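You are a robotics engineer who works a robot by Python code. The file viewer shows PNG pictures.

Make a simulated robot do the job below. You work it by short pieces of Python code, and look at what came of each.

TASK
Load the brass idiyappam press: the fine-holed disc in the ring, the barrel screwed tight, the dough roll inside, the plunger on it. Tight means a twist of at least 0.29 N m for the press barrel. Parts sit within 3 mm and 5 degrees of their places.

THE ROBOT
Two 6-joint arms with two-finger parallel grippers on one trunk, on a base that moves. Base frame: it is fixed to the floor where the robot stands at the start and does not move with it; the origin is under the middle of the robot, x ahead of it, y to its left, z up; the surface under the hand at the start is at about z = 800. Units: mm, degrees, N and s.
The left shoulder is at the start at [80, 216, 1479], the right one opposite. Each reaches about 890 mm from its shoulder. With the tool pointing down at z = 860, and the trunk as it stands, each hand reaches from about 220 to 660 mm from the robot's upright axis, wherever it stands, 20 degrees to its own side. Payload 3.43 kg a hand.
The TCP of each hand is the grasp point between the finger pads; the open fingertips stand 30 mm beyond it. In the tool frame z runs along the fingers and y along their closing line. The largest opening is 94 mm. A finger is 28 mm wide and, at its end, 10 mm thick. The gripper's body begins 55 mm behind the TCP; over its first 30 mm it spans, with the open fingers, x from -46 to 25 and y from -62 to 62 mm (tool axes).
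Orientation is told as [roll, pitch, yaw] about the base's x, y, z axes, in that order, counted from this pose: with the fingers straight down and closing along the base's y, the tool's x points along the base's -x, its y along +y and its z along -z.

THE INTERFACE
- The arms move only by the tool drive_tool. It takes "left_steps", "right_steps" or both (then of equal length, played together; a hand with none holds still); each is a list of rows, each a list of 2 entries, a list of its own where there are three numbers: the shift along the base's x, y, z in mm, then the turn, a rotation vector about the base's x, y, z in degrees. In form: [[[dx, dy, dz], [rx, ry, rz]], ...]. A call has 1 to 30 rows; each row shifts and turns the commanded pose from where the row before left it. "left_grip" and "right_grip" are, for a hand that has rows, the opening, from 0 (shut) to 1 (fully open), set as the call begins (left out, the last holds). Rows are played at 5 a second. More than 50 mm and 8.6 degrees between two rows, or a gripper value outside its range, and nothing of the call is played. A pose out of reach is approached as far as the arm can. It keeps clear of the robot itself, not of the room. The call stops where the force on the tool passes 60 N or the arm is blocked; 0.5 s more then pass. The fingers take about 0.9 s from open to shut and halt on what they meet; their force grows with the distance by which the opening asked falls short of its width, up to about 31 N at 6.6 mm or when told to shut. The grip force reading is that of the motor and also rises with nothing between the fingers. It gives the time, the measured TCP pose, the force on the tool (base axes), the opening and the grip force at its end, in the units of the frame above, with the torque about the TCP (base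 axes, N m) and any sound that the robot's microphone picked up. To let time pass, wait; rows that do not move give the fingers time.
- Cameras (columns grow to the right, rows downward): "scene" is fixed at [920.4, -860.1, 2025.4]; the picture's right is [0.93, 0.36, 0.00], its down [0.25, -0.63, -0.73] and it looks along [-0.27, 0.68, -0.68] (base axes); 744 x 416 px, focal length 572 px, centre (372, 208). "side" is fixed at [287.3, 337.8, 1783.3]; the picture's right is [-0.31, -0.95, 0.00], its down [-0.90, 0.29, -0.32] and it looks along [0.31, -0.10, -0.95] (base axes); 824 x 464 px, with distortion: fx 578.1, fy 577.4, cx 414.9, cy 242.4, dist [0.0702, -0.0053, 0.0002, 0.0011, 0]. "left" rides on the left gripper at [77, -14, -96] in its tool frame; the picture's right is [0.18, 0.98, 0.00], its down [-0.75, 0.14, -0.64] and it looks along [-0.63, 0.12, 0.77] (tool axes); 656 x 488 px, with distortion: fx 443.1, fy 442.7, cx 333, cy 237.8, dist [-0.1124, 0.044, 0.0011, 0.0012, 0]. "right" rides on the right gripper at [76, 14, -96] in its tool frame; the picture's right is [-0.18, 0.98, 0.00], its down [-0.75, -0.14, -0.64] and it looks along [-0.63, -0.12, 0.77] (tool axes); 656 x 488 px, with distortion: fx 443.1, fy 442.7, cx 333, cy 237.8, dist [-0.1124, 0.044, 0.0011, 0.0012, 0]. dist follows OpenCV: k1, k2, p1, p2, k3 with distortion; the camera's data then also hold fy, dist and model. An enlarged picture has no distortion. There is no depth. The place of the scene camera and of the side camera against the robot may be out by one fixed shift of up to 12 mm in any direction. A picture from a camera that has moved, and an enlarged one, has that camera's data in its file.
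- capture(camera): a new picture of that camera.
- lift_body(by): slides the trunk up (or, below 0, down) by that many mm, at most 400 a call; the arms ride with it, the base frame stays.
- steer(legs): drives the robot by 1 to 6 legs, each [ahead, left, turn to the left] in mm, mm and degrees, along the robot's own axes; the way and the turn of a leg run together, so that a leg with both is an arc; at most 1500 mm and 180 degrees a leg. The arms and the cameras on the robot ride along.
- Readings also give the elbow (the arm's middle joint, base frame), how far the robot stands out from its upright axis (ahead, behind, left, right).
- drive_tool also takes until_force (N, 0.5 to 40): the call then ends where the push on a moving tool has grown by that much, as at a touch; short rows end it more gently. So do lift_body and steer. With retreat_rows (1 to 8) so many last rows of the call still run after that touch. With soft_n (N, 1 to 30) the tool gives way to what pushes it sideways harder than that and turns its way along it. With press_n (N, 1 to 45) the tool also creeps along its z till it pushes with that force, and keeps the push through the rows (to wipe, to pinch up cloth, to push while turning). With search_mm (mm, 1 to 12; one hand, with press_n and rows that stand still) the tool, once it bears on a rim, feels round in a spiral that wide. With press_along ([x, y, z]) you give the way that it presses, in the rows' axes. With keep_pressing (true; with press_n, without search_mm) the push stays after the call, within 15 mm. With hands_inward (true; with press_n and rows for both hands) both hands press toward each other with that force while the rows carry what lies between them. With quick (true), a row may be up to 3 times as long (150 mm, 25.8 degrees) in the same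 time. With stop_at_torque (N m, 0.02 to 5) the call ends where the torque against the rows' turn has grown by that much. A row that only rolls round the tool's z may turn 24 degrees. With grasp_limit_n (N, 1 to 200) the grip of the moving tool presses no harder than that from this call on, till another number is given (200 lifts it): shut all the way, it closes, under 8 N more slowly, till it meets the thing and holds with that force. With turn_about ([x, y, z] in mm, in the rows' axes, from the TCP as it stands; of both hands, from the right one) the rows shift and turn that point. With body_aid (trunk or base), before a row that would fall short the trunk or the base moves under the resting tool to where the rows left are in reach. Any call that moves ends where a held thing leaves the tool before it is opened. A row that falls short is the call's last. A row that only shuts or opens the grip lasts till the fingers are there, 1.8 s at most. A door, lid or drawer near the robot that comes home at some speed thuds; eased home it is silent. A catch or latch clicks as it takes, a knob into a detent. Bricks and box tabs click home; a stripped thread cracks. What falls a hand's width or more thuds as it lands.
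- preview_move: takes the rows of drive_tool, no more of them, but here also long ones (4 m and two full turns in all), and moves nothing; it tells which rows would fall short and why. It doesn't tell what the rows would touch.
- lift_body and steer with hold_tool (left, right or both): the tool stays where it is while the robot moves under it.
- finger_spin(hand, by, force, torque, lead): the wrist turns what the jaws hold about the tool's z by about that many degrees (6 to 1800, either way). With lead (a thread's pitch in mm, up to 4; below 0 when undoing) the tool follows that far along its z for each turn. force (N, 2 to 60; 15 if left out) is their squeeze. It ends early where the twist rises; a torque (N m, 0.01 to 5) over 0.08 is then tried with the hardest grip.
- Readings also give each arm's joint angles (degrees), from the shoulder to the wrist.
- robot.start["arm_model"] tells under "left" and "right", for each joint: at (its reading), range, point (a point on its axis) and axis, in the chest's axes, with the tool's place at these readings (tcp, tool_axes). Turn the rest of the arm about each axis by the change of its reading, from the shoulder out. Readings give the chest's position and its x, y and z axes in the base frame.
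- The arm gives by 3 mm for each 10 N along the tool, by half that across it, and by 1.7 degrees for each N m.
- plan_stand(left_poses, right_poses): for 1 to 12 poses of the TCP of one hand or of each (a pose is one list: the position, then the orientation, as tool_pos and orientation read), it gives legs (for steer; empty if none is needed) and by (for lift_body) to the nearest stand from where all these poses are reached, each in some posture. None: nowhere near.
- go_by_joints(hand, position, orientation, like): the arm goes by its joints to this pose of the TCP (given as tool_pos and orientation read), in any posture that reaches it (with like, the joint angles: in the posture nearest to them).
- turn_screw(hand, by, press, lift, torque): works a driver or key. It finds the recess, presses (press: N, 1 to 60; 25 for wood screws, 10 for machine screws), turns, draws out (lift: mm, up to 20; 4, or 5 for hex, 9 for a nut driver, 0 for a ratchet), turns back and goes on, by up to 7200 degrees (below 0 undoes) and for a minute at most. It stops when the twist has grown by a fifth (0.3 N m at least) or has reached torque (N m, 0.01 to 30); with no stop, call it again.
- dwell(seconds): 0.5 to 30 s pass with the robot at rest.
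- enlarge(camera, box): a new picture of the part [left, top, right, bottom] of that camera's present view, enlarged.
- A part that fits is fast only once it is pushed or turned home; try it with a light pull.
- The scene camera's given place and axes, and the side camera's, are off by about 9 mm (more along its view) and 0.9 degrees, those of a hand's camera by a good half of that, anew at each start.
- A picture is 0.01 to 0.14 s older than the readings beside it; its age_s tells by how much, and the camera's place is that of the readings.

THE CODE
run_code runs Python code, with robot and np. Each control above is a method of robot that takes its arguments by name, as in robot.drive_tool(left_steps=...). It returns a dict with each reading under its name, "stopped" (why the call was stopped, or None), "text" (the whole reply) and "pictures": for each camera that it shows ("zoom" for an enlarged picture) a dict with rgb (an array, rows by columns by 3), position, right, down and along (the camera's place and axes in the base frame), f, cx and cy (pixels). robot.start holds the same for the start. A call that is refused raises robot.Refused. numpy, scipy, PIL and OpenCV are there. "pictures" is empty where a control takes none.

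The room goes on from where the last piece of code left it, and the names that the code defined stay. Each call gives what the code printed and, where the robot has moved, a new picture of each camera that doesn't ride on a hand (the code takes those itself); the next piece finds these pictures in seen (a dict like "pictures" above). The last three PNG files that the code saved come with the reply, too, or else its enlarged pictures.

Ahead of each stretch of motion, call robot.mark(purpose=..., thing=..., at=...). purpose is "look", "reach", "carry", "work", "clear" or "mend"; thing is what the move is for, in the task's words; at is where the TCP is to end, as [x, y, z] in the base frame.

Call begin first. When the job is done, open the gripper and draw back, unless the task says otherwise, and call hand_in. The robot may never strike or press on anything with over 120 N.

Request:
begin()

```text
The code runs in /workdir/runs/start0.
clock: 0.0
left_tool_pos: [458.6, 421.3, 1018.5]
left_orientation: [0.0, 0.1, 0.0]
left_force: [-0.1, 0.5, 0.2]
left_ft_torque: [-0.02, 0.03, 0.01]
left_opening: 93.9
left_finger_force: 0.1
left_joint angles: [28.5, 13.7, 0.0, 98.8, 0.0, -112.5, -28.5]
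left_elbow: [188.1, 273.0, 1137.2]
right_tool_pos: [533.0, -18.5, 1064.2]
right_orientation: [-0.1, -0.1, 0.0]
right_force: [-0.7, -0.5, 0.3]
right_ft_torque: [-0.04, 0.0, 0.01]
right_opening: 94.2
right_finger_force: 0.1
right_joint angles: [-23.6, 25.7, 0.0, 89.3, 0.0, -114.9, 23.6]
right_elbow: [256.7, -136.7, 1170.8]
trunk travel left (down, up): [-811.0, 29.0]
robot x, y, heading: [-0.4, 0.7, -0.3]
stands out: [584.0, 332.0, 482.0, 308.0]
chest position: [-0.6, 0.8, 1478.2]
chest axes: [[1.0, 0.0, -0.0002], [0.0, 1.0, -0.0001], [0.0002, 0.0001, 1.0]]
at 0 s; pictures: scene, side
```

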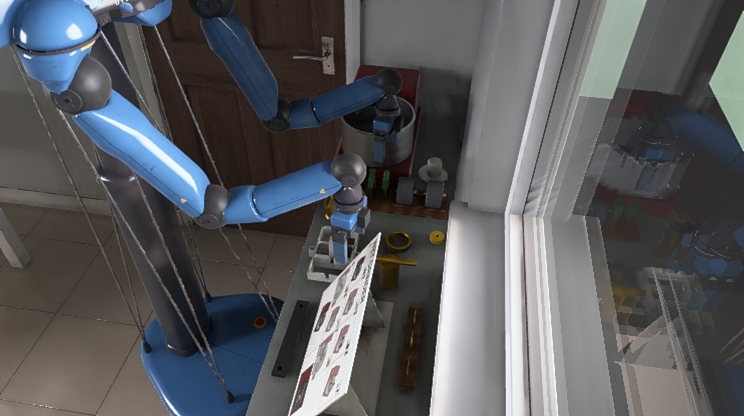

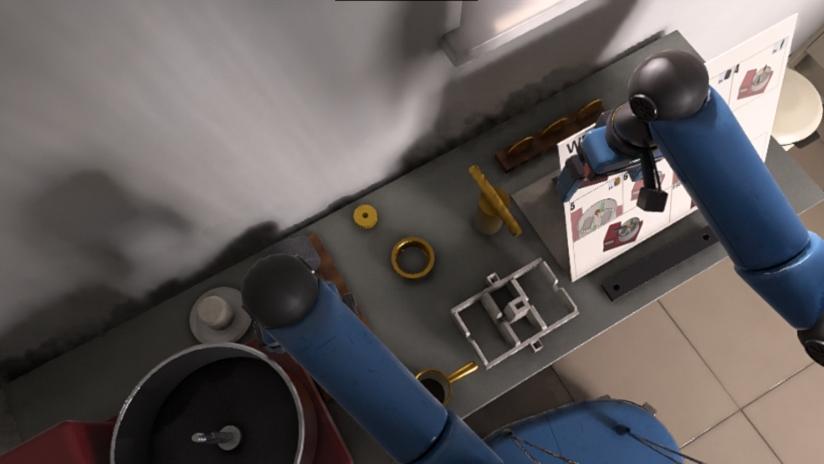

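```python
from PIL import Image
import cv2
print(robot.start.keys())
def save(p,name):
    Image.fromarray(p['rgb']).save(name)
r=robot.enlarge(camera='side',box=[330,80,630,305]); 
print(r.keys(), {k:(v if k!='rgb' else v.shape) for k,v in r['pictures']['zoom'].items()})
save(r['pictures']['zoom'],'a.png')
r=robot.enlarge(camera='scene',box=[290,130,490,400]); save(r['pictures']['zoom'],'b.png')
r=robot.enlarge(camera='side',box=[160,220,500,464]); save(r['pictures']['zoom'],'c.png')
print(robot.start['arm_model'])
```

```text
dict_keys(['stopped', 'text', 'clock', 'left_tool_pos', 'left_orientation', 'left_force', 'left_ft_torque', 'left_opening', 'left_finger_force', 'left_joint angles', 'left_elbow', 'right_tool_pos', 'right_orientation', 'right_force', 'right_ft_torque', 'right_opening', 'right_finger_force', 'right_joint angles', 'right_elbow', 'trunk travel left (down, up)', 'robot x, y, heading', 'stands out', 'chest position', 'chest axes', 'pictures', 'arm_model'])
dict_keys(['stopped', 'text', '2.05 times; it has an f, cx and cy of its own', 'pictures']) {'position': array([ 287.3,  337.8, 1783.3]), 'right': array([-0.3055, -0.9522,  0.    ]), 'down': array([-0.9014,  0.2892, -0.3222]), 'along': array([ 0.3068, -0.0984, -0.9467]), 'f': 1186.0, 'cx': 280.7, 'cy': 331.4, 'age_s': 0.038, 'rgb': (460, 824, 3)}
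{'left': {'at': [28.46, 13.72, 0.0, 98.81, 0.0, -112.52, -28.46], 'range': [[-107.0, 107.0], [-66.0, 124.0], [0.0, 0.0], [2.0, 147.0], [-164.0, 164.0], [-115.0, 115.0], [-172.0, 172.0]], 'point': [[79.6, 215.5, 102.1], [79.7, 215.5, 0.2], [102.3, 227.8, -105.4], [186.9, 273.6, -343.1], [281.9, 325.1, -338.3], [457.2, 420.2, -255.5], [457.2, 420.2, -325.5]], 'axis': [[-0.0002, -0.0001, 1.0], [0.4765, -0.8791, 0.0], [0.0, 0.0, 0.0], [0.4765, -0.8791, 0.0], [-0.812, -0.4402, -0.3833], [0.4766, -0.8791, 0.0], [-0.0003, -0.0002, 1.0]], 'slides': [False, False, False, False, False, False, False], 'tcp': [457.3, 420.2, -460.5], 'tool_axes': [[-1.0, 0.0, -0.0003], [0.0, 1.0, 0.0002], [0.0003, 0.0002, -1.0]]}, 'right': {'at': [-23.6, 25.66, 0.0, 89.28, 0.0, -114.94, 23.61], 'range': [[-107.0, 107.0], [-66.0, 124.0], [0.0, 0.0], [2.0, 147.0], [-164.0, 164.0], [-115.0, 115.0], [-172.0, 172.0]], 'point': [[79.6, -215.8, 102.1], [79.7, -215.8, 0.2], [122.8, -196.9, -97.8], [254.1, -139.5, -310.4], [352.8, -96.4, -301.1], [532.2, -18.0, -210.0], [532.3, -18.0, -280.0]], 'axis': [[0.0002, 0.0001, -1.0], [0.4004, -0.9163, 0.0], [0.0, 0.0, 0.0], [0.4004, -0.9163, 0.0], [0.8308, 0.363, 0.4219], [0.4004, -0.9163, 0.0001], [0.0003, 0.0001, -1.0]], 'slides': [False, False, False, False, False, False, False], 'tcp': [532.3, -18.0, -415.0], 'tool_axes': [[-1.0, 0.0001, -0.0003], [0.0001, 1.0, 0.0001], [0.0003, 0.0001, -1.0]]}}
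at 0 s; pictures: a.png, b.png, c.png
```

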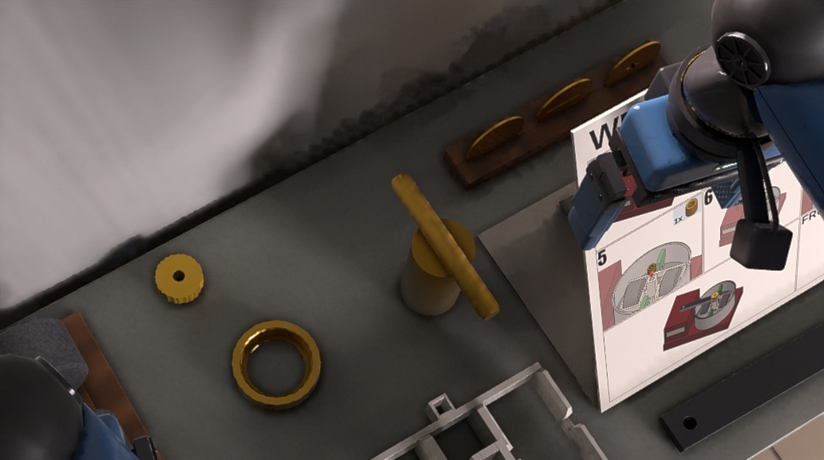

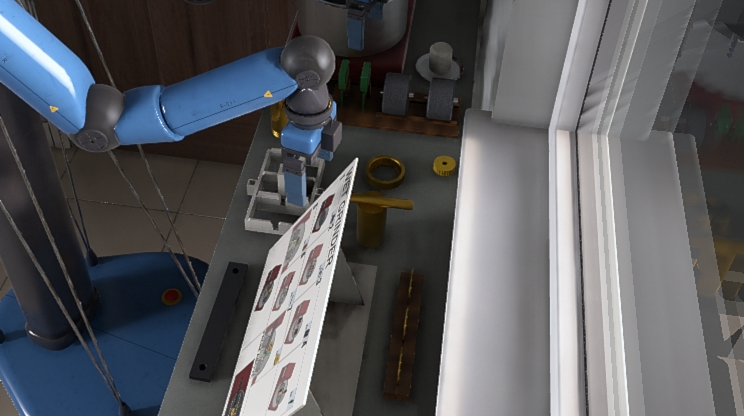

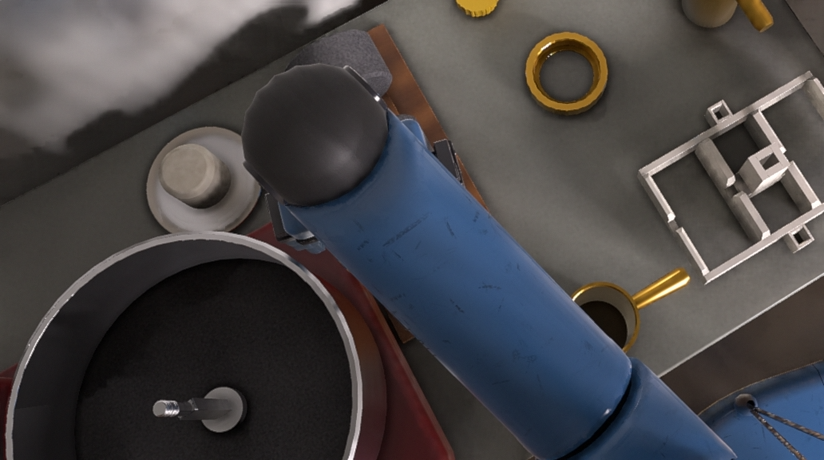

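```python
L0=robot.capture(camera='left')['pictures']['left']; save(L0,'a.png')
R0=robot.capture(camera='right')['pictures']['right']; save(R0,'b.png')
r=robot.enlarge(camera='side',box=[480,80,630,180]); save(r['pictures']['zoom'],'c.png')
for p in (L0,R0): print({k:(v if k!='rgb' else v.shape) for k,v in p.items()})
S0=robot.start['pictures']
for p in S0.values(): print({k:(v if k!='rgb' else v.shape) for k,v in p.items()})
```

```text
{'position': array([ 381.4,  407.1, 1115. ]), 'right': array([-1.838e-01,  9.830e-01,  7.000e-04]), 'down': array([0.7537, 0.1405, 0.6421]), 'along': array([ 0.631 ,  0.1186, -0.7666]), 'f': 443.1, 'cx': 333.0, 'cy': 237.8, 'fy': 442.7, 'dist': array([-0.1124,  0.044 ,  0.0011,  0.0012,  0.    ]), 'model': 'radial', 'age_s': 0.032, 'rgb': (488, 656, 3)}
{'position': array([ 455.3,   -2.2, 1160.4]), 'right': array([0.1844, 0.9829, 0.0016]), 'down': array([ 0.7534, -0.1424,  0.642 ]), 'along': array([ 0.6312, -0.1172, -0.7668]), 'f': 443.1, 'cx': 333.0, 'cy': 237.8, 'fy': 442.7, 'dist': array([-0.1124,  0.044 ,  0.0011,  0.0012,  0.    ]), 'model': 'radial', 'age_s': 0.029, 'rgb': (488, 656, 3)}
{'position': array([ 920.4, -860.1, 2025.4]), 'right': array([0.9323, 0.3617, 0.    ]), 'down': array([ 0.246 , -0.634 , -0.7331]), 'along': array([-0.2652,  0.6835, -0.6801]), 'f': 571.5, 'cx': 372.0, 'cy': 208.0, 'age_s': 0.024, 'rgb': (416, 744, 3)}
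{'position': array([ 455.3,   -2.2, 1160.4]), 'right': array([0.1844, 0.9829, 0.0016]), 'down': array([ 0.7534, -0.1424,  0.642 ]), 'along': array([ 0.6312, -0.1172, -0.7668]), 'f': 443.1, 'cx': 333.0, 'cy': 237.8, 'fy': 442.7, 'dist': array([-0.1124,  0.044 ,  0.0011,  0.0012,  0.    ]), 'model': 'radial', 'age_s': 0.029, 'rgb': (488, 656, 3)}
{'position': array([ 381.4,  407.1, 1115. ]), 'right': array([-1.838e-01,  9.830e-01,  7.000e-04]), 'down': array([0.7537, 0.1405, 0.6421]), 'along': array([ 0.631 ,  0.1186, -0.7666]), 'f': 443.1, 'cx': 333.0, 'cy': 237.8, 'fy': 442.7, 'dist': array([-0.1124,  0.044 ,  0.0011,  0.0012,  0.    ]), 'model': 'radial', 'age_s': 0.032, 'rgb': (488, 656, 3)}
{'position': array([ 287.3,  337.8, 1783.3]), 'right': array([-0.3055, -0.9522,  0.    ]), 'down': array([-0.9014,  0.2892, -0.3222]), 'along': array([ 0.3068, -0.0984, -0.9467]), 'f': 578.1, 'cx': 414.9, 'cy': 242.4, 'fy': 577.4, 'dist': array([ 0.0702, -0.0053,  0.0002,  0.0011,  0.    ]), 'model': 'radial', 'age_s': 0.038, 'rgb': (464, 824, 3)}
at 0 s; pictures: a.png, b.png, c.png
```

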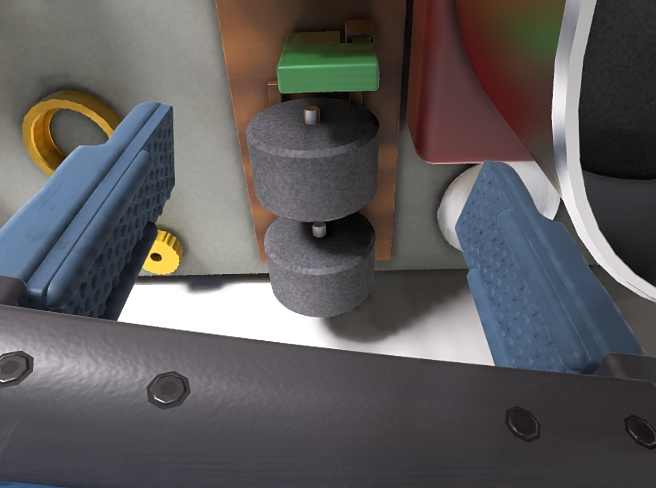

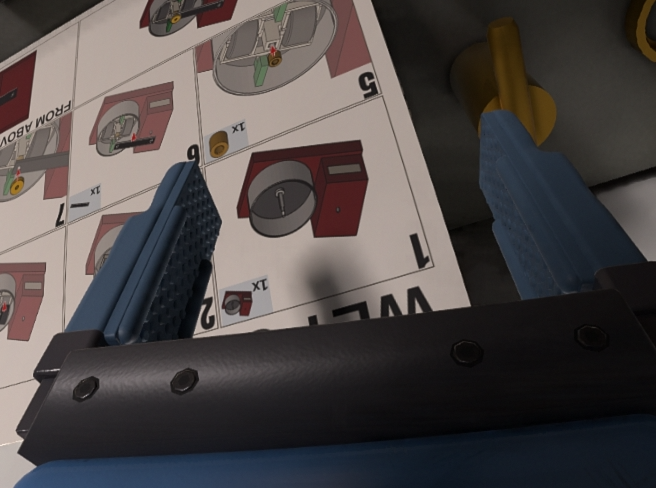

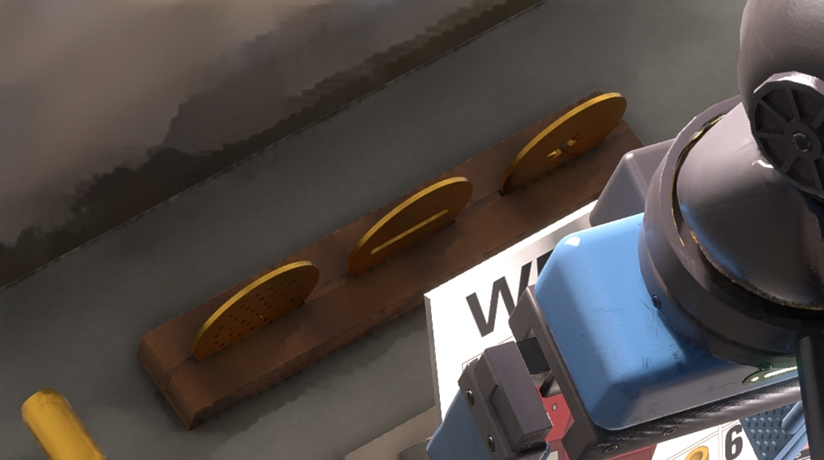

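```python
def ray(p,u,v):
    if 'dist' in p:
        K=np.array([[p['f'],0,p['cx']],[0,p['fy'],p['cy']],[0,0,1]])
        x,y=cv2.undistortPoints(np.array([[[u,v]]],float),K,np.array(p['dist']))[0,0]
    else:
        x,y=(u-p['cx'])/p['f'],(v-p['cy'])/p['f']
    d=x*np.array(p['right'])+y*np.array(p['down'])+np.array(p['along'])
    return np.array(p['position'],float),d/np.linalg.norm(d)
def onz(p,u,v,z):
    o,d=ray(p,u,v); return o+d*(z-o[2])/d[2]
def tri(*obs):
    A=np.zeros((3,3));b=np.zeros(3);rs=[]
    for p,u,v in obs:
        o,d=ray(p,u,v);M=np.eye(3)-np.outer(d,d);A+=M;b+=M@o;rs.append((o,M))
    X=np.linalg.solve(A,b)
    return X.round(1),[round(float(np.linalg.norm(M@(X-o))),1) for o,M in rs]
def proj(p,X):
    X=np.atleast_2d(np.array(X,float))-np.array(p['position'])
    c=np.stack([X@np.array(p['right']),X@np.array(p['down']),X@np.array(p['along'])],1)
    if 'dist' in p:
        K=np.array([[p['f'],0,p['cx']],[0,p['fy'],p['cy']],[0,0,1]])
        return cv2.projectPoints(c,np.zeros(3),np.zeros(3),K,np.array(p['dist']))[0][:,0]
    return c[:,:2]/c[:,2:]*p['f']+[p['cx'],p['cy']]
def zoom(cam,box,name=None,gamma=1.0):
    p=robot.enlarge(camera=cam,box=box)['pictures']['zoom']
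    if name:
        Image.fromarray((255*(p['rgb']/255.)**gamma).astype(np.uint8)).save(name)
    return p
Z={}
Z['sc_rack']=zoom('scene',[330,298,510,398],'a.png',0.6)
Z['sc_ring']=zoom('scene',[345,222,469,292],'b.png',0.6)
Z['sd_ring']=zoom('side',[345,200,497,285],'c.png',0.7)
```

```text
at 0 s; pictures: a.png, b.png, c.png
```

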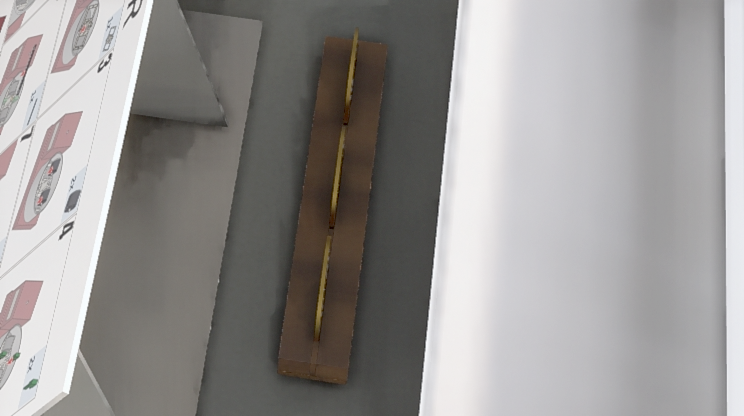

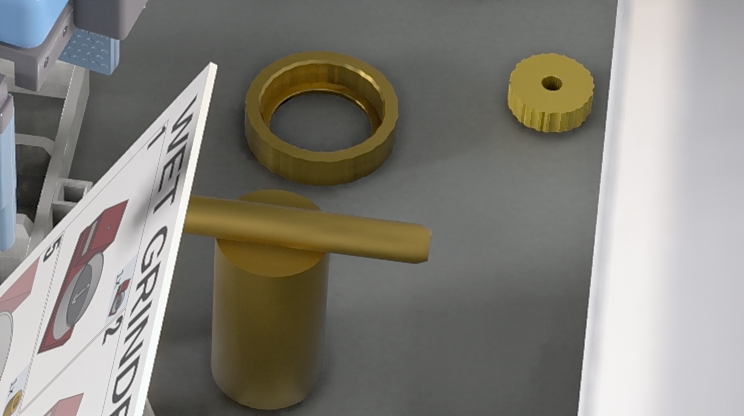

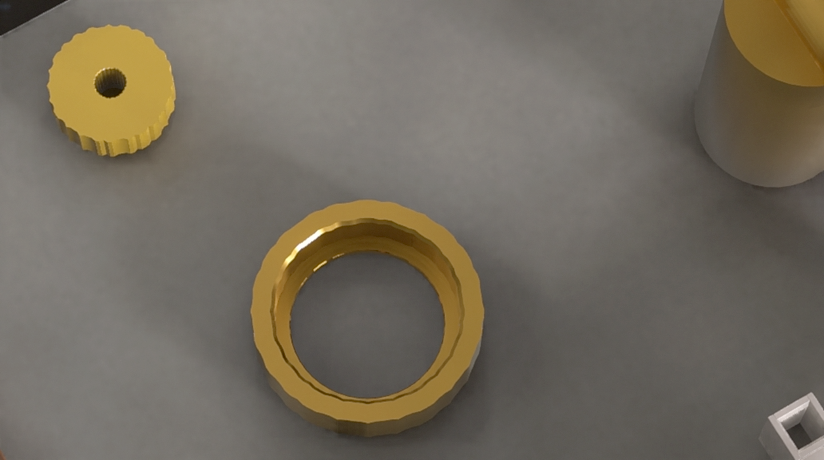

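```python
Z['sc_barrel']=zoom('scene',[275,180,399,250],'a.png',0.6)
Z['sd_barrel']=zoom('side',[375,345,512,422],'b.png',0.7)
Z['sc_dough']=zoom('scene',[365,140,489,210],'c.png',0.6)
```

```text
at 0 s; pictures: a.png, b.png, c.png
```

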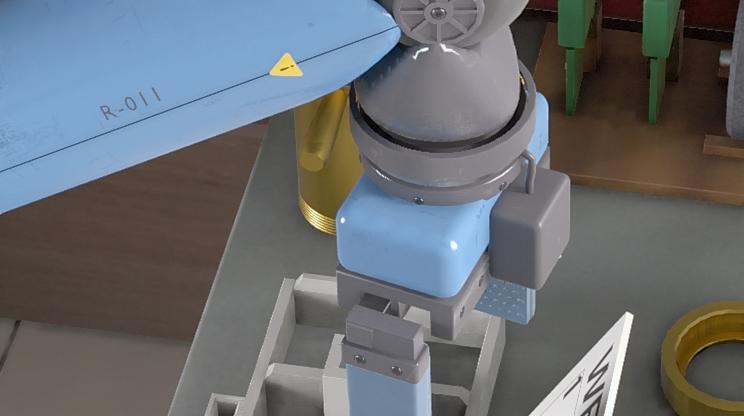

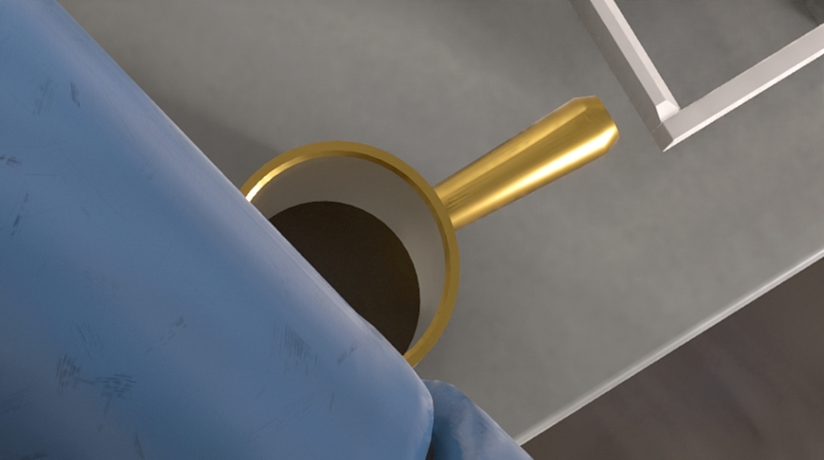

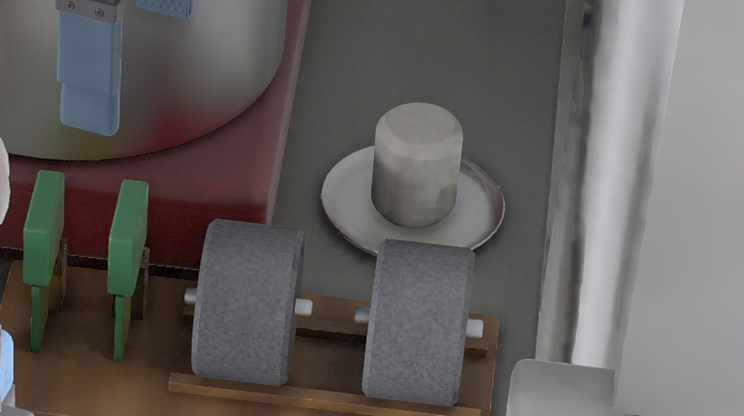

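```python
print('knob',tri((Z['sd_ring'],110,83),(Z['sc_ring'],551,83)), tri((Z['sd_ring'],110,83),(L0,157,257)),tri((Z['sc_ring'],551,83),(L0,157,257)))
X,_=tri((Z['sd_ring'],367,311),(Z['sc_ring'],321,105)); print('ring',X,_)
def sz(p,X,px): return px*float((np.array(X)-p['position'])@p['along'])/p['f']
print('ring OD',sz(Z['sd_ring'],X,232),sz(Z['sc_ring'],X,154),'ID',sz(Z['sd_ring'],X,191),sz(Z['sc_ring'],X,126),'lip',sz(Z['sd_ring'],X-[0,0,15],156))
Z['sd_dough']=zoom('side',[150,275,287,352],'a.png',0.7)
Z['sd_pl']=zoom('side',[425,160,567,240],'b.png',0.6)
Z['sd_rack']=zoom('side',[485,95,622,175],'c.png',0.6)
```

```text
knob (array([674. , 306.5, 821.9]), [0.7, 0.7]) (array([669.9, 304.1, 828.8]), [3.5, 3.5]) (array([673.1, 300.8, 825.3]), [1.8, 1.8])
ring [572.9 249.9 822.9] [0.5, 0.5]
ring OD 74.6159523526213 75.66515119839822 ID 61.42951249720116 61.90785098050764 lip 50.88138973227137
at 0 s; pictures: a.png, b.png, c.png
```

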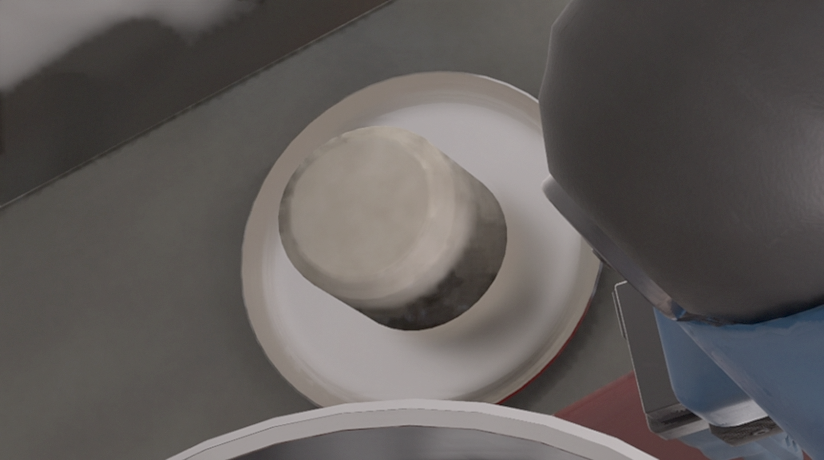

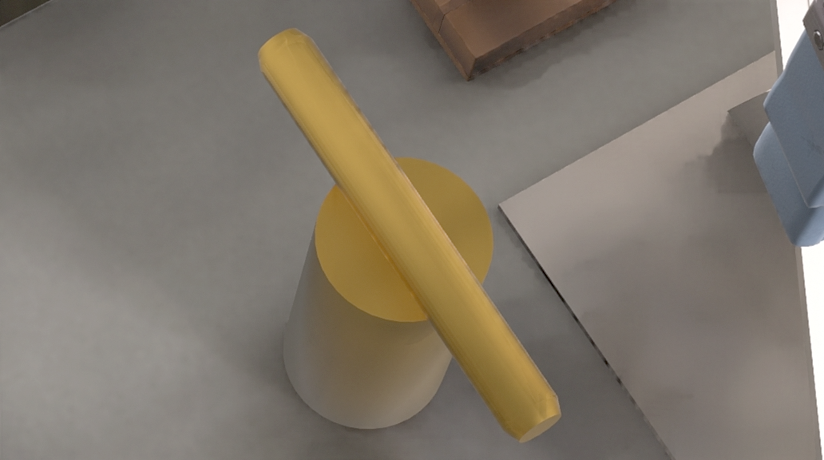

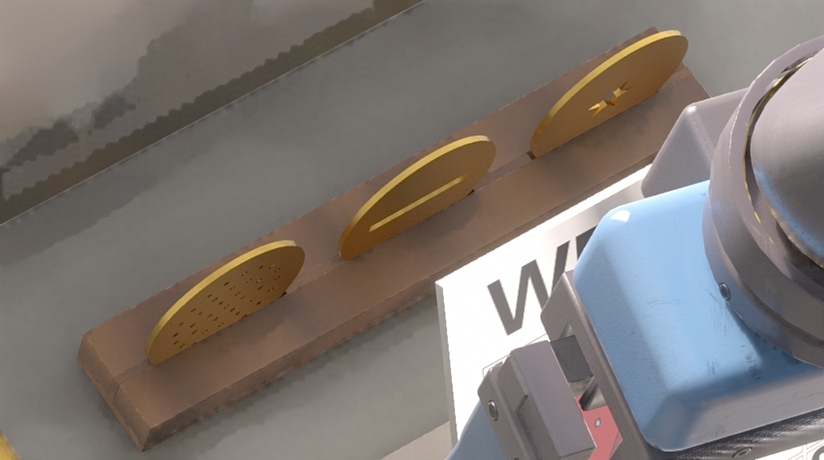

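```python
sc,sd=S0['scene'],S0['side']
X,e=tri((Z['sd_dough'],360,205),(Z['sc_dough'],419,124)); print('dough top',X,e, 'D',sz(Z['sc_dough'],X,88))
X,e=tri((Z['sd_dough'],421,241),(Z['sc_dough'],413,200)); print('saucer',X,e,'D',sz(Z['sc_dough'],X,184))
X,e=tri((Z['sd_pl'],404,240),(Z['sc_ring'],272,234)); print('plunger top',X,e,'D',sz(Z['sc_ring'],X,114),sz(Z['sd_pl'],X,176))
X,e=tri((Z['sd_pl'],278,38),(Z['sc_ring'],430,244)); print('pl bar far end',X,e,sz(Z['sc_ring'],X,40))
print('near end',onz(Z['sd_pl'],540,428,X[2]))
print('pl bottom',tri((Z['sd_pl'],367,348),(Z['sc_ring'],266,367)))
print('rack corner near +y top', tri((Z['sd_rack'],148,432),(Z['sc_rack'],327,37)), tri((Z['sd_rack'],83,337),(Z['sc_rack'],386,43)))
print('rack far corner', tri((Z['sd_rack'],654,27),(Z['sc_rack'],349,365)))
print('easel base corner', tri((Z['sd_pl'],499,206),(Z['sc_rack'],262,20)))
print('board top corner', tri((Z['sd_rack'],437,283),(Z['sc_ring'],213,64)))
print('board bottom corner', onz(sd,572,281,805))
print('board top other',onz(sd,797,14,1040))
for uv in [(440,416),(450,203),(504,213),(503,416)]:
    print(uv,[onz(sc,*uv,z).round() for z in (800,850,900,950,1000)])
for uv in [(460,66),(600,10),(443,40),(400,180),(600,68),(200,275)]:
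    print(uv,[onz(sd,*uv,z).round() for z in (800,850,900,950,1000)])
print('counter edge',onz(sd,470,416,803),onz(sd,820,210,803))
print('barrel',[onz(Z['sd_barrel'],343,258,z).round(1) for z in (880,890,900,910)])
print('barrel handle end',tri((Z['sd_barrel'],606,120),(Z['sc_barrel'],312,160)))
```

```text
dough top [577.6 589.5 866.4] [1.1, 1.1] D 48.452808809846296
saucer [578.7 589.5 812.9] [0.8, 0.8] D 103.2659062952712
plunger top [601.   98.4 897.7] [1.0, 1.0] D 50.57825734644602 50.722685466794985
pl bar far end [669.7 112.8 904. ] [1.3, 1.3] 17.597631823803077
near end [534.38930431  84.02561695 904.        ]
pl bottom (array([601.3,  97.4, 807.4]), [1.9, 1.9])
rack corner near +y top (array([679.3,  34.4, 819.4]), [1.7, 1.7]) (array([716.2,  42.7, 820.9]), [2.2, 2.2])
rack far corner (array([ 764.9, -178.7,  821.8]), [3.1, 3.1])
easel base corner (array([633.8,  40.8, 807.8]), [1.9, 1.9])
board top corner (array([ 595.8,   31.6, 1065.7]), [0.5, 0.5])
board bottom corner [453.44794193  -2.06227325 805.        ]
board top other [ 698.70319576 -396.78175908 1040.        ]
(440, 416) [array([ 837., -218.,  800.]), array([ 840., -245.,  850.]), array([ 843., -271.,  900.]), array([ 847., -297.,  950.]), array([ 850., -323., 1000.])]
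(450, 203) [array([666., 483., 800.]), array([676., 428., 850.]), array([686., 373., 900.]), array([697., 319., 950.]), array([ 707.,  264., 1000.])]
(504, 213) [array([835., 499., 800.]), array([839., 444., 850.]), array([842., 388., 900.]), array([846., 333., 950.]), array([ 849.,  277., 1000.])]
(503, 416) [array([ 970., -167.,  800.]), array([ 968., -195.,  850.]), array([ 966., -223.,  900.]), array([ 964., -252.,  950.]), array([ 962., -280., 1000.])]
(460, 66) [array([932.,  37., 800.]), array([899.,  52., 850.]), array([867.,  67., 900.]), array([834.,  83., 950.]), array([ 801.,   98., 1000.])]
(600, 10) [array([ 968., -277.,  800.]), array([ 933., -245.,  850.]), array([ 899., -214.,  900.]), array([ 864., -183.,  950.]), array([ 830., -152., 1000.])]
(443, 40) [array([1001.,   50.,  800.]), array([964.,  64., 850.]), array([928.,  79., 900.]), array([892.,  94., 950.]), array([ 855.,  108., 1000.])]
(400, 180) [array([732., 224., 800.]), array([709., 230., 850.]), array([686., 236., 900.]), array([664., 242., 950.]), array([ 641.,  248., 1000.])]
(600, 68) [array([ 841., -223.,  800.]), array([ 813., -195.,  850.]), array([ 785., -166.,  900.]), array([ 757., -137.,  950.]), array([ 728., -109., 1000.])]
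(200, 275) [array([663., 612., 800.]), array([644., 598., 850.]), array([625., 584., 900.]), array([606., 570., 950.]), array([ 587.,  556., 1000.])]
counter edge [295.6212459  241.84280874 803.        ] [ 444.21401859 -463.72842977  803.        ]
barrel [array([350.3, 290.6, 880. ]), array([349.6, 291.1, 890. ]), array([348.9, 291.6, 900. ]), array([348.2, 292.1, 910. ])]
barrel handle end (array([360.9, 220. , 907.7]), [1.0, 1.0])
at 0 s; pictures: none, as the robot has not moved
```

```python
Z['sc_pot']=zoom('scene',[300,60,560,230],'a.png',0.7)
Z['sc_base']=zoom('scene',[60,230,390,416],'b.png',0.6)
Z['sd_base']=zoom('side',[430,280,824,464],'c.png',0.7)
```

```text
at 0 s; pictures: a.png, b.png, c.png
```

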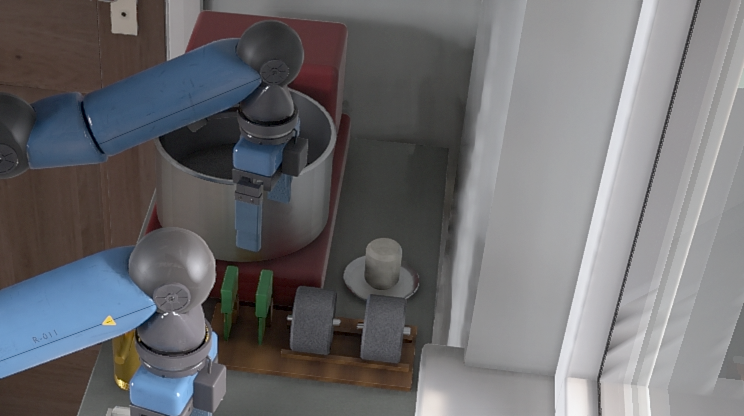

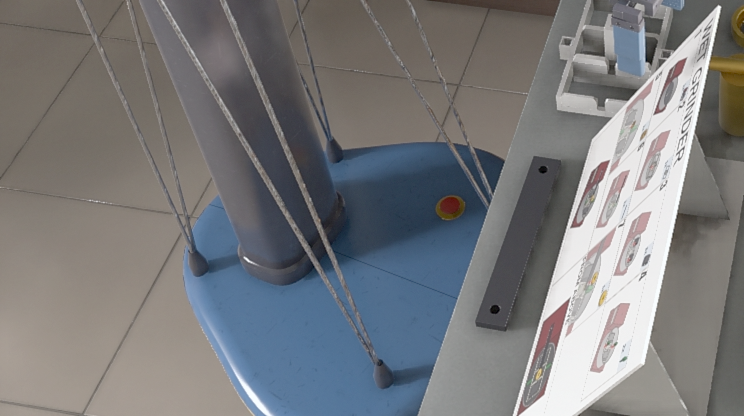

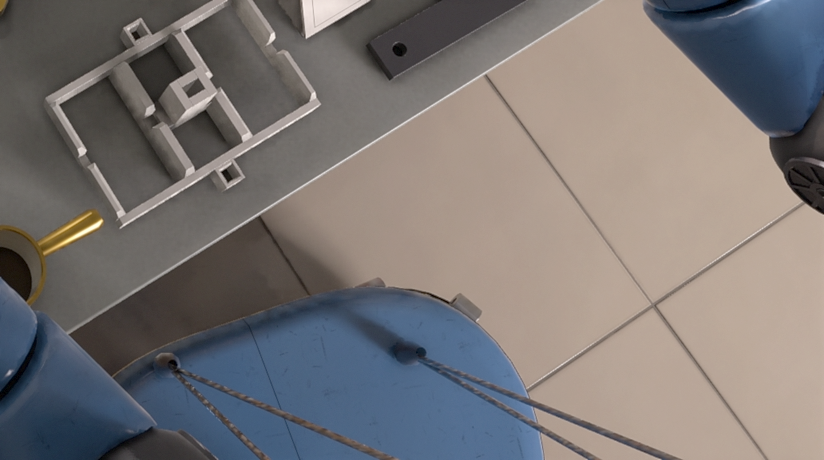

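```python
Z['sd_sill']=zoom('side',[400,0,640,135],'a.png',1)
Z['L0_f1']=zoom('left',[20,70,240,290],'b.png',0.8)
Z['L0_f2']=zoom('left',[420,130,600,310],'c.png',0.8)
```

```text
at 0 s; pictures: a.png, b.png, c.png
```

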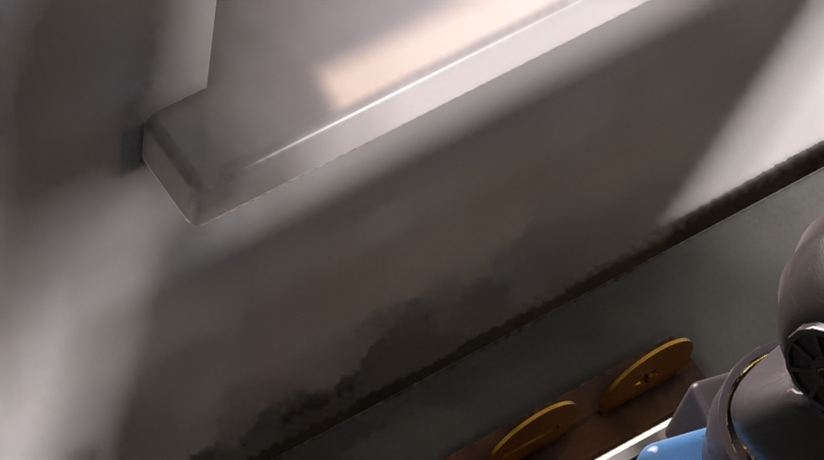

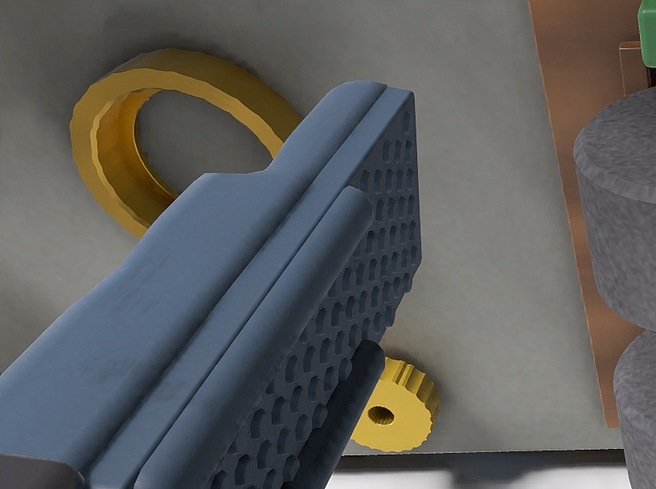

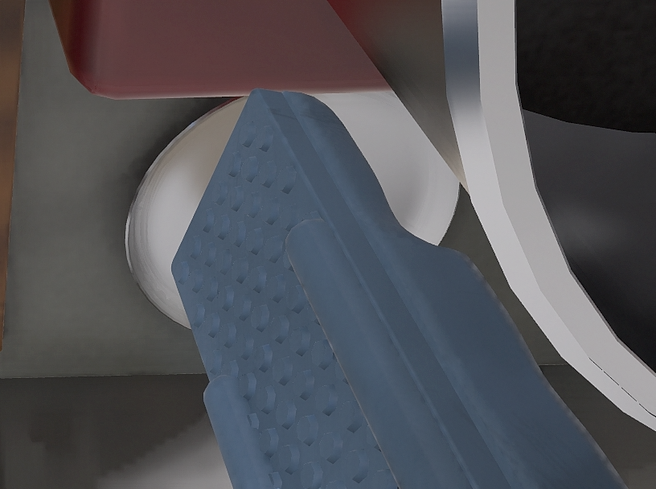

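```python
from scipy.spatial.transform import Rotation as Rot
from scipy.optimize import least_squares
T0=np.diag([-1.,1,-1])
def Rm(o): return Rot.from_euler('xyz',o,degrees=True).as_matrix()@T0
def ori(R): return Rot.from_matrix(R@T0).as_euler('xyz',degrees=True)
th=np.radians(12); U=np.array([np.cos(th),np.sin(th),0]); V=np.array([-np.sin(th),np.cos(th),0]); EZ=np.array([0,0,1.])
def uvz(X): X=np.array(X); return np.array([X@U,X@V,X[2]]).round(1)
def xyz(u,v,z): return u*U+v*V+z*EZ
for n,o in dict(anchR=((Z['sd_base'],420,353),(Z['sc_base'],378,362)),
  sill=((Z['sd_sill'],203,195),(Z['sc_pot'],424,347)),
  sillwall=((Z['sd_sill'],143,124),(Z['sc_pot'],466,349)),
  frame=((Z['sd_base'],320,103),(Z['sc_base'],556,96)),
  frame2=((Z['sd_base'],227,188),(Z['sc_base'],560,39)),
  ).items():
    X,e=tri(*o); print(n,X,uvz(X),e)
for uv in [(120,375),(170,347),(245,318),(330,293),(400,287),(470,300),(520,380),(543,455)]:
    print(onz(Z['sd_base'],*uv,230).round(), uvz(onz(Z['sd_base'],*uv,230)))
# pot rim
def fitcircle(obs,x0):
    def res(x):
        out=[]
        for p,pts in obs:
            for uv in pts:
                X=onz(p,*uv,x[2]); out.append(np.hypot(X[0]-x[0],X[1]-x[1])-x[3])
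        return out
    s=least_squares(res,x0); return s.x.round(1),np.abs(s.fun).max().round(1)
print('pot',fitcircle([(sd,[(111,445),(125,400),(170,355),(220,343),(270,357),(298,390),(305,430)]),(Z['sc_pot'],[(336,135),(322,167),(230,184),(180,168),(158,143),(310,97)]),(L0,[(566,0),(553,100),(560,200),(600,265),(650,298)])],[370,560,1000,125]))
st=robot.start
Pl=np.array(st['left_tool_pos']);Rl=Rm(st['left_orientation'])
for k,sy in (('L0_f1',-1),('L0_f2',1)):
    print(k,proj(Z[k],[Pl+Rl@[14,sy*47,30],Pl+Rl@[-14,sy*47,30]]).round())
print((L0['position']-Pl)@Rl, L0['right']@Rl, L0['down']@Rl, L0['along']@Rl)
```

```text
anchR [ 154.7 -145.6  345.4] [ 121.  -174.6  345.4] [7.6, 7.6]
sill [ 733.7  134.2 1122.4] [ 745.6  -21.3 1122.4] [0.7, 0.7]
sillwall [ 772.2  145.9 1122.6] [ 785.7  -17.8 1122.6] [0.5, 0.5]
frame [392.7  21.5 846.7] [388.6 -60.6 846.7] [1.9, 1.9]
frame2 [354.6 111.5 843.1] [370.   35.3 843.1] [2.2, 2.2]
[237. 166. 230.] [265.9 113.1 230. ]
[248.  99. 230.] [263.1  45.  230. ]
[252.   2. 230.] [246.5 -50.5 230. ]
[ 247. -106.  230.] [ 219.8 -155.1  230. ]
[ 228. -189.  230.] [ 183.7 -232.1  230. ]
[ 189. -262.  230.] [ 129.8 -295.9  230. ]
[  88. -280.  230.] [  27.8 -291.7  230. ]
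[   5. -269.  230.] [ -50.7 -263.9  230. ]
pot (array([ 377.1,  587.2, 1001.1,  118.1]), np.float64(8.2))
L0_f1 [[452. 108.]
 [456. 269.]]
L0_f2 [[240.  93.]
 [161. 266.]]
[ 77.36830661 -14.2        -96.36511367] [ 1.83800942e-01  9.83000000e-01 -3.79207580e-04] [-0.75257818  0.1405     -0.64341448] [-0.63233701  0.1186      0.76549753]
at 0 s; pictures: none, as the robot has not moved
```

```python
AM=robot.start['arm_model']
def fk(hand,q,chest):
    m=AM[hand]; R=np.eye(3); t=np.zeros(3); pts=[]
    for i in range(7):
        a=np.array(m['axis'][i]); p=np.array(m['point'][i]); pts.append(R@p+t)
        if np.linalg.norm(a)<.5: continue
        Ri=Rot.from_rotvec(a/np.linalg.norm(a)*np.radians(q[i]-m['at'][i])).as_matrix()
        t=t+R@(p-Ri@p); R=R@Ri
    return R@np.array(m['tcp'])+t+chest, R@np.array(m['tool_axes']).T, np.array(pts)+chest
IDX=[0,1,3,4,5,6]
def ik(hand,P,R,chest,q0):
    m=AM[hand]; lo=np.array(m['range'])[IDX,0]; hi=np.array(m['range'])[IDX,1]
    def full(x): q=np.zeros(7); q[IDX]=x; return q
    def res(x):
        p,r,_=fk(hand,full(x),chest); return np.r_[p-P,200*Rot.from_matrix(r@R.T).as_rotvec()]
    s=least_squares(res,np.clip(np.array(q0)[IDX],lo+.01,hi-.01),bounds=(lo,hi))
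    return full(s.x),np.linalg.norm(s.fun)
def draw(p,polys,name,gamma=0.7,scale=1,col=(255,0,0)):
    im=(255*(p['rgb']/255.)**gamma).astype(np.uint8)
    if scale!=1: im=cv2.resize(im,None,fx=scale,fy=scale,interpolation=cv2.INTER_CUBIC)
    im=np.ascontiguousarray(im)
    for P in polys:
        q=(proj(p,P)+.5)*scale-.5
        cv2.polylines(im,[(q*16).round().astype(np.int32)],False,col,1,cv2.LINE_AA,4)
    Image.fromarray(im).save(name)
def circ(c,r,a=np.array([1.,0,0]),b=np.array([0,1.,0]),n=73):
    t=np.linspace(0,2*np.pi,n); return np.array(c)+r*(np.outer(np.cos(t),a)+np.outer(np.sin(t),b))
def onplane(p,u,v,n,d):
    o,r=ray(p,u,v); return o+r*(d-o@n)/(r@n)
for uv in [(357,33),(346,122),(318,340)]: print([uvz(onz(Z['sc_rack'],*uv,z)) for z in (820,840,860)])
pts=[(152,361),(149,350),(158,330),(185,300),(220,273),(255,254),(285,246),(300,249),(303,260),(295,278),(284,293)]
for ud in (690,692,694):
    Q=np.array([uvz(onplane(Z['sd_rack'],*uv,U,ud-1.3)) for uv in pts])
    s=least_squares(lambda x:np.hypot(Q[:,1]-x[0],Q[:,2]-x[1])-x[2],[-147,840,29]); print(ud,s.x.round(1),np.abs(s.fun).max().round(2),Q[0],Q[-1])
Z['sd_rh']=zoom('side',[530,40,790,225]); Z['sc_rh']=zoom('scene',[270,145,450,275])
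def boxl(x0,x1,y0,y1,z0,z1):
    a=[[x0,y0],[x1,y0],[x1,y1],[x0,y1],[x0,y0]]
    return [np.array([p+[z] for p in a]) for z in (z0,z1)]+[np.array([p+[z0],p+[z1]]) for p in a[:4]]
M=boxl(-46,25,-62,62,-85,-55)+boxl(-14,14,47,57,-55,30)+boxl(-14,14,-57,-47,-55,30)+boxl(62,102,-6,34,-125,-85)+[circ([0,0,-140],45),circ([0,0,-205],45)]
Pr=np.array(st['right_tool_pos']);Rr=Rm(st['right_orientation'])
draw(Z['sd_rh'],[Pr+m@Rr.T for m in M],'a.png'); draw(Z['sc_rh'],[Pr+m@Rr.T for m in M],'b.png')
```

```text
[array([ 688.4, -102.7,  820. ]), array([ 689. , -118.1,  840. ]), array([ 689.5, -133.5,  860. ])]
[array([ 688.8, -171.2,  820. ]), array([ 689.4, -185.5,  840. ]), array([ 689.9, -199.8,  860. ])]
[array([ 689.1, -321.3,  820. ]), array([ 689.6, -333.1,  840. ]), array([ 690.1, -344.9,  860. ])]
690 [-141.2  847.6   28.8] 0.8 [ 688.7 -116.   834. ] [ 688.7 -166.5  832.3]
692 [-143.7  842.1   28.9] 0.79 [ 690.7 -118.3  828.4] [ 690.7 -169.1  826.7]
694 [-146.1  836.6   29.1] 0.83 [ 692.7 -120.6  822.8] [ 692.7 -171.7  821. ]
at 0 s; pictures: a.png, b.png
```

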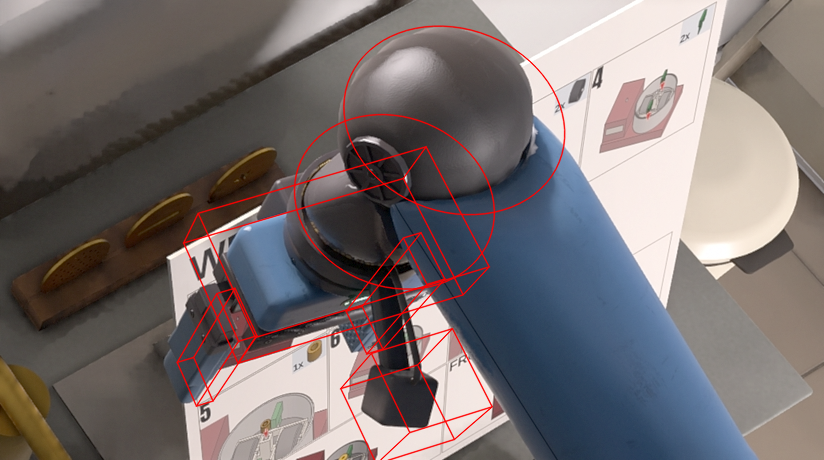

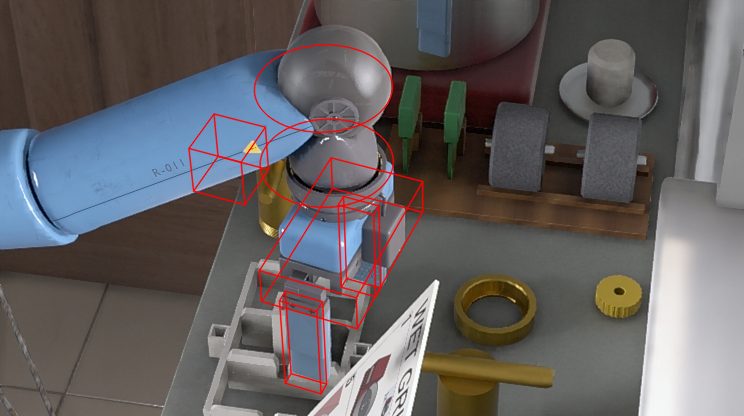

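```python
from scipy.spatial.transform import Slerp
from scipy.interpolate import PchipInterpolator
def frame(z,x):
    z=np.array(z,float);z/=np.linalg.norm(z);x=np.array(x,float);x=x-z*(x@z);x/=np.linalg.norm(x)
    return np.stack([x,np.cross(z,x),z],1)
def sd_(a): return np.sin(np.radians(a))
def cd_(a): return np.cos(np.radians(a))
state=dict(robot.start)
def upd(r,show=True,hand='left'):
    state.update({k:v for k,v in r.items() if k!='pictures'})
    if show: print(r['text'])
    return r
def pose(hand): return np.array(state[hand+'_tool_pos'],float),Rm(state[hand+'_orientation'])
def path(hand,wps,n=None,step=40,rstep=7.5,start=None,ease=True):
    P0,R0_=start or pose(hand)
    Ps=np.array([P0]+[w[0] for w in wps],float); Rs=Rot.from_matrix([R0_]+[w[1] for w in wps])
    L=np.r_[0,np.cumsum([max(np.linalg.norm(Ps[i+1]-Ps[i])/step,np.degrees((Rs[i+1]*Rs[i].inv()).magnitude())/rstep,1e-3) for i in range(len(wps))])]
    f=PchipInterpolator(L,Ps); g=Slerp(L,Rs)
    m=n or int(np.ceil(L[-1]+(1 if ease and L[-1]>1.5 else 0)))
    while True:
        w=np.ones(m)
        if ease and m>=3: w[0]=w[-1]=.5
        t=np.clip(np.r_[0,np.cumsum(w)]/w.sum()*L[-1],0,L[-1]); P=f(t);R=g(t)
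        rows=[[(P[i+1]-P[i]).tolist(),(R[i+1]*R[i].inv()).as_rotvec(degrees=True).tolist()] for i in range(m)]
        if n or (max(np.linalg.norm(r[0]) for r in rows)<49.5 and max(np.linalg.norm(r[1]) for r in rows)<8.5): break
        m+=1
    path.last=(P,R.as_matrix())
    return rows
Rpick=frame(-V*sd_(30)-EZ*cd_(30),-V)
Dc=xyz(690,-147,842)
ch=np.array(state['chest position']); ql=state['left_joint angles']; qr=state['right_joint angles']
def test(n,hand,P,R,dz):
    q,e=ik(hand,np.array(P,float),R,ch+[0,0,dz],ql if hand=='left' else qr); print(n,dz,np.round(P),q.round(),round(e,1),'elbow',fk(hand,q,ch+[0,0,dz])[2][3].round())
test('high','left',xyz(665,-25,1135),Rpick,0)
test('pre','left',Dc-Rpick[:,2]*100,Rpick,-170)
test('pick','left',Dc-Rpick[:,2]*47,Rpick,-170)
test('out','left',Dc-Rpick[:,2]*47+[0,0,90],Rpick,-170)
Rc=np.array([573,245,807.])
Rplace=frame(U*cd_(45)-EZ*sd_(45),-V)
test('place','left',Rc+28*U-Rplace[:,2]*76,Rplace,-170)
test('place hi','left',Rc+28*U-Rplace[:,2]*76+[0,-60,110],Rplace,-170)
Rd=Rm([0,0,102])
for dz in (0,-60,-100,-170):
    test('barrel','left',[349,285,900],Rd,dz); test('barrel hi','left',[349,285,970],Rd,dz)
    test('ring barrel','left',[573,245,960],Rd,dz)
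    test('dough','left',[578,585,880],Rd,dz); test('dough hi','left',[578,585,1010],Rd,dz);test('dough in','left',[573,245,1000],Rd,dz)
for t in (0,15,25):
    test('rpark','right',[400,-230,1064],Rm([0,-t,0]),0)
```

```text
high 0 [ 656.  114. 1135.] [  -0.   38.    0.   77.   30. -105.  113.] 0.0 elbow [ 330.  215. 1214.]
pre -170 [695.  49. 929.] [ -6.  44.   0.  58.  28. -92. 112.] 0.0 elbow [ 358.  185. 1076.]
pick -170 [701.  23. 883.] [ -9.  47.   0.  45.  28. -81. 109.] 0.0 elbow [ 364.  172. 1086.]
out -170 [701.  23. 973.] [ -9.  48.   0.  59.  28. -95. 116.] 0.0 elbow [ 369.  171. 1092.]
place -170 [548. 240. 861.] [ -1.  -4.   0. 111. -10. -64. 104.] 0.0 elbow [ 92. 216. 944.]
place hi -170 [548. 180. 971.] [-12.   4.   0. 124. -16. -86. 108.] 0.0 elbow [139. 204. 949.]
barrel 0 [349 285 900] [ 14. -12.   0. 107.   0. -95.  88.] 0.0 elbow [  39.  206. 1116.]
barrel hi 0 [349 285 970] [  14.  -11.    0.  119.    0. -107.   88.] 0.0 elbow [  44.  208. 1116.]
ring barrel 0 [573 245 960] [  3.  23.   0.  75.   0. -98.  99.] 0.0 elbow [ 254.  226. 1159.]
dough 0 [578 585 880] [ 36.  51.   0.  12.   0. -56.  66.] 39.0 elbow [ 323.  397. 1277.]
dough hi 0 [ 578  585 1010] [ 36.  52.   0.  32.   0. -84.  66.] 0.0 elbow [ 327.  399. 1284.]
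dough in 0 [ 573  245 1000] [   3.   23.    0.   81.    0. -105.   99.] 0.0 elbow [ 257.  227. 1161.]
barrel -60 [349 285 900] [  14.  -12.    0.  117.    0. -105.   88.] 0.0 elbow [  43.  207. 1056.]
barrel hi -60 [349 285 970] [  14.  -11.    0.  128.    0. -115.   88.] 10.4 elbow [  50.  209. 1055.]
ring barrel -60 [573 245 960] [   3.   24.    0.   84.    0. -108.   99.] 0.0 elbow [ 260.  227. 1102.]
dough -60 [578 585 880] [ 36.  55.   0.  12.   0. -65.  66.] 15.1 elbow [ 336.  406. 1244.]
dough hi -60 [ 578  585 1010] [ 36.  50.   0.  47.   0. -97.  66.] 0.0 elbow [ 321.  395. 1213.]
dough in -60 [ 573  245 1000] [   3.   26.    0.   89.    0. -114.   99.] 0.0 elbow [ 269.  227. 1108.]
barrel -100 [349 285 900] [  14.  -10.    0.  123.    0. -113.   88.] 0.0 elbow [  52.  209. 1015.]
barrel hi -100 [349 285 970] [  14.  -12.    0.  134.    0. -115.   88.] 31.6 elbow [  42.  207. 1016.]
ring barrel -100 [573 245 960] [   3.   26.    0.   89.    0. -114.   99.] 0.0 elbow [ 269.  227. 1068.]
dough -100 [578 585 880] [ 36.  59.   0.  12.   0. -71.  66.] 1.6 elbow [ 344.  412. 1222.]
dough hi -100 [ 578  585 1010] [  36.   50.    0.   53.    0. -104.   66.] 0.0 elbow [ 323.  396. 1176.]
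dough in -100 [ 573  245 1000] [   3.   26.    0.   94.    0. -115.   99.] 20.9 elbow [ 270.  227. 1068.]
barrel -170 [349 285 900] [  14.  -12.    0.  134.    0. -115.   88.] 31.6 elbow [ 42. 207. 946.]
barrel hi -170 [349 285 970] [  14.  -13.    0.  145.   -0. -115.   88.] 68.5 elbow [ 34. 205. 947.]
ring barrel -170 [573 245 960] [   3.   26.    0.   97.    0. -115.   99.] 37.7 elbow [271. 227. 999.]
dough -170 [578 585 880] [ 36.  50.   0.  43.   0. -93.  66.] 0.0 elbow [ 321.  395. 1103.]
dough hi -170 [ 578  585 1010] [  36.   54.    0.   60.    0. -113.   66.] 0.0 elbow [ 332.  403. 1124.]
dough in -170 [ 573  245 1000] [   3.   27.    0.  102.   -0. -115.   99.] 59.2 elbow [ 274.  228. 1001.]
rpark 0 [ 400 -230 1064] [   3.   -5.    0.  127.   -0. -115.   -3.] 29.4 elbow [  87. -215. 1114.]
rpark 0 [ 400 -230 1064] [   3.   -8.    0.  132.    1. -109.   -3.] 0.0 elbow [  64. -214. 1114.]
rpark 0 [ 400 -230 1064] [  4. -15.   0. 136.   2. -96.  -3.] 0.0 elbow [  22. -211. 1119.]
at 0 s; pictures: none, as the robot has not moved
```

```python
lw=[(xyz(600,170,1085),Slerp([0,1],Rot.from_matrix([pose('left')[1],Rpick]))(.55).as_matrix()),(xyz(670,-30,1115),Rpick)]
lr=path('left',lw); rr=path('right',[(np.array([390,-230,1064.]),Rm([0,-20,0]))],n=len(lr))
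pv=robot.preview_move(left_steps=lr,right_steps=rr); print(len(lr),pv['text'])
VIEWS=[dict(p=L0,P=Pl,R=Rl,o=93.9)]
def look(name=None,gamma=0.7):
    p=robot.capture(camera='left')['pictures']['left']; P,R=pose('left')
    VIEWS.append(dict(p=p,P=P,R=R,o=state['left_opening']))
    if name: Image.fromarray((255*(p['rgb']/255.)**gamma).astype(np.uint8)).save(name)
    return p
print(pv.keys())
```

```text
16 left hand would fall short: row 2, 3, 4, 5, 6, 7, 8, 9, 10, 11, 12, 13 (row 2: joint 5 at its end (1 is at the shoulder); short by 9.0 mm and 4.0 degrees; another posture of the arm reaches the last pose; with body_aid the robot looks for a place from which the rows are in reach)
dict_keys(['stopped', 'text', 'left hand would fall short', 'pictures'])
at 0 s; pictures: scene, side
```

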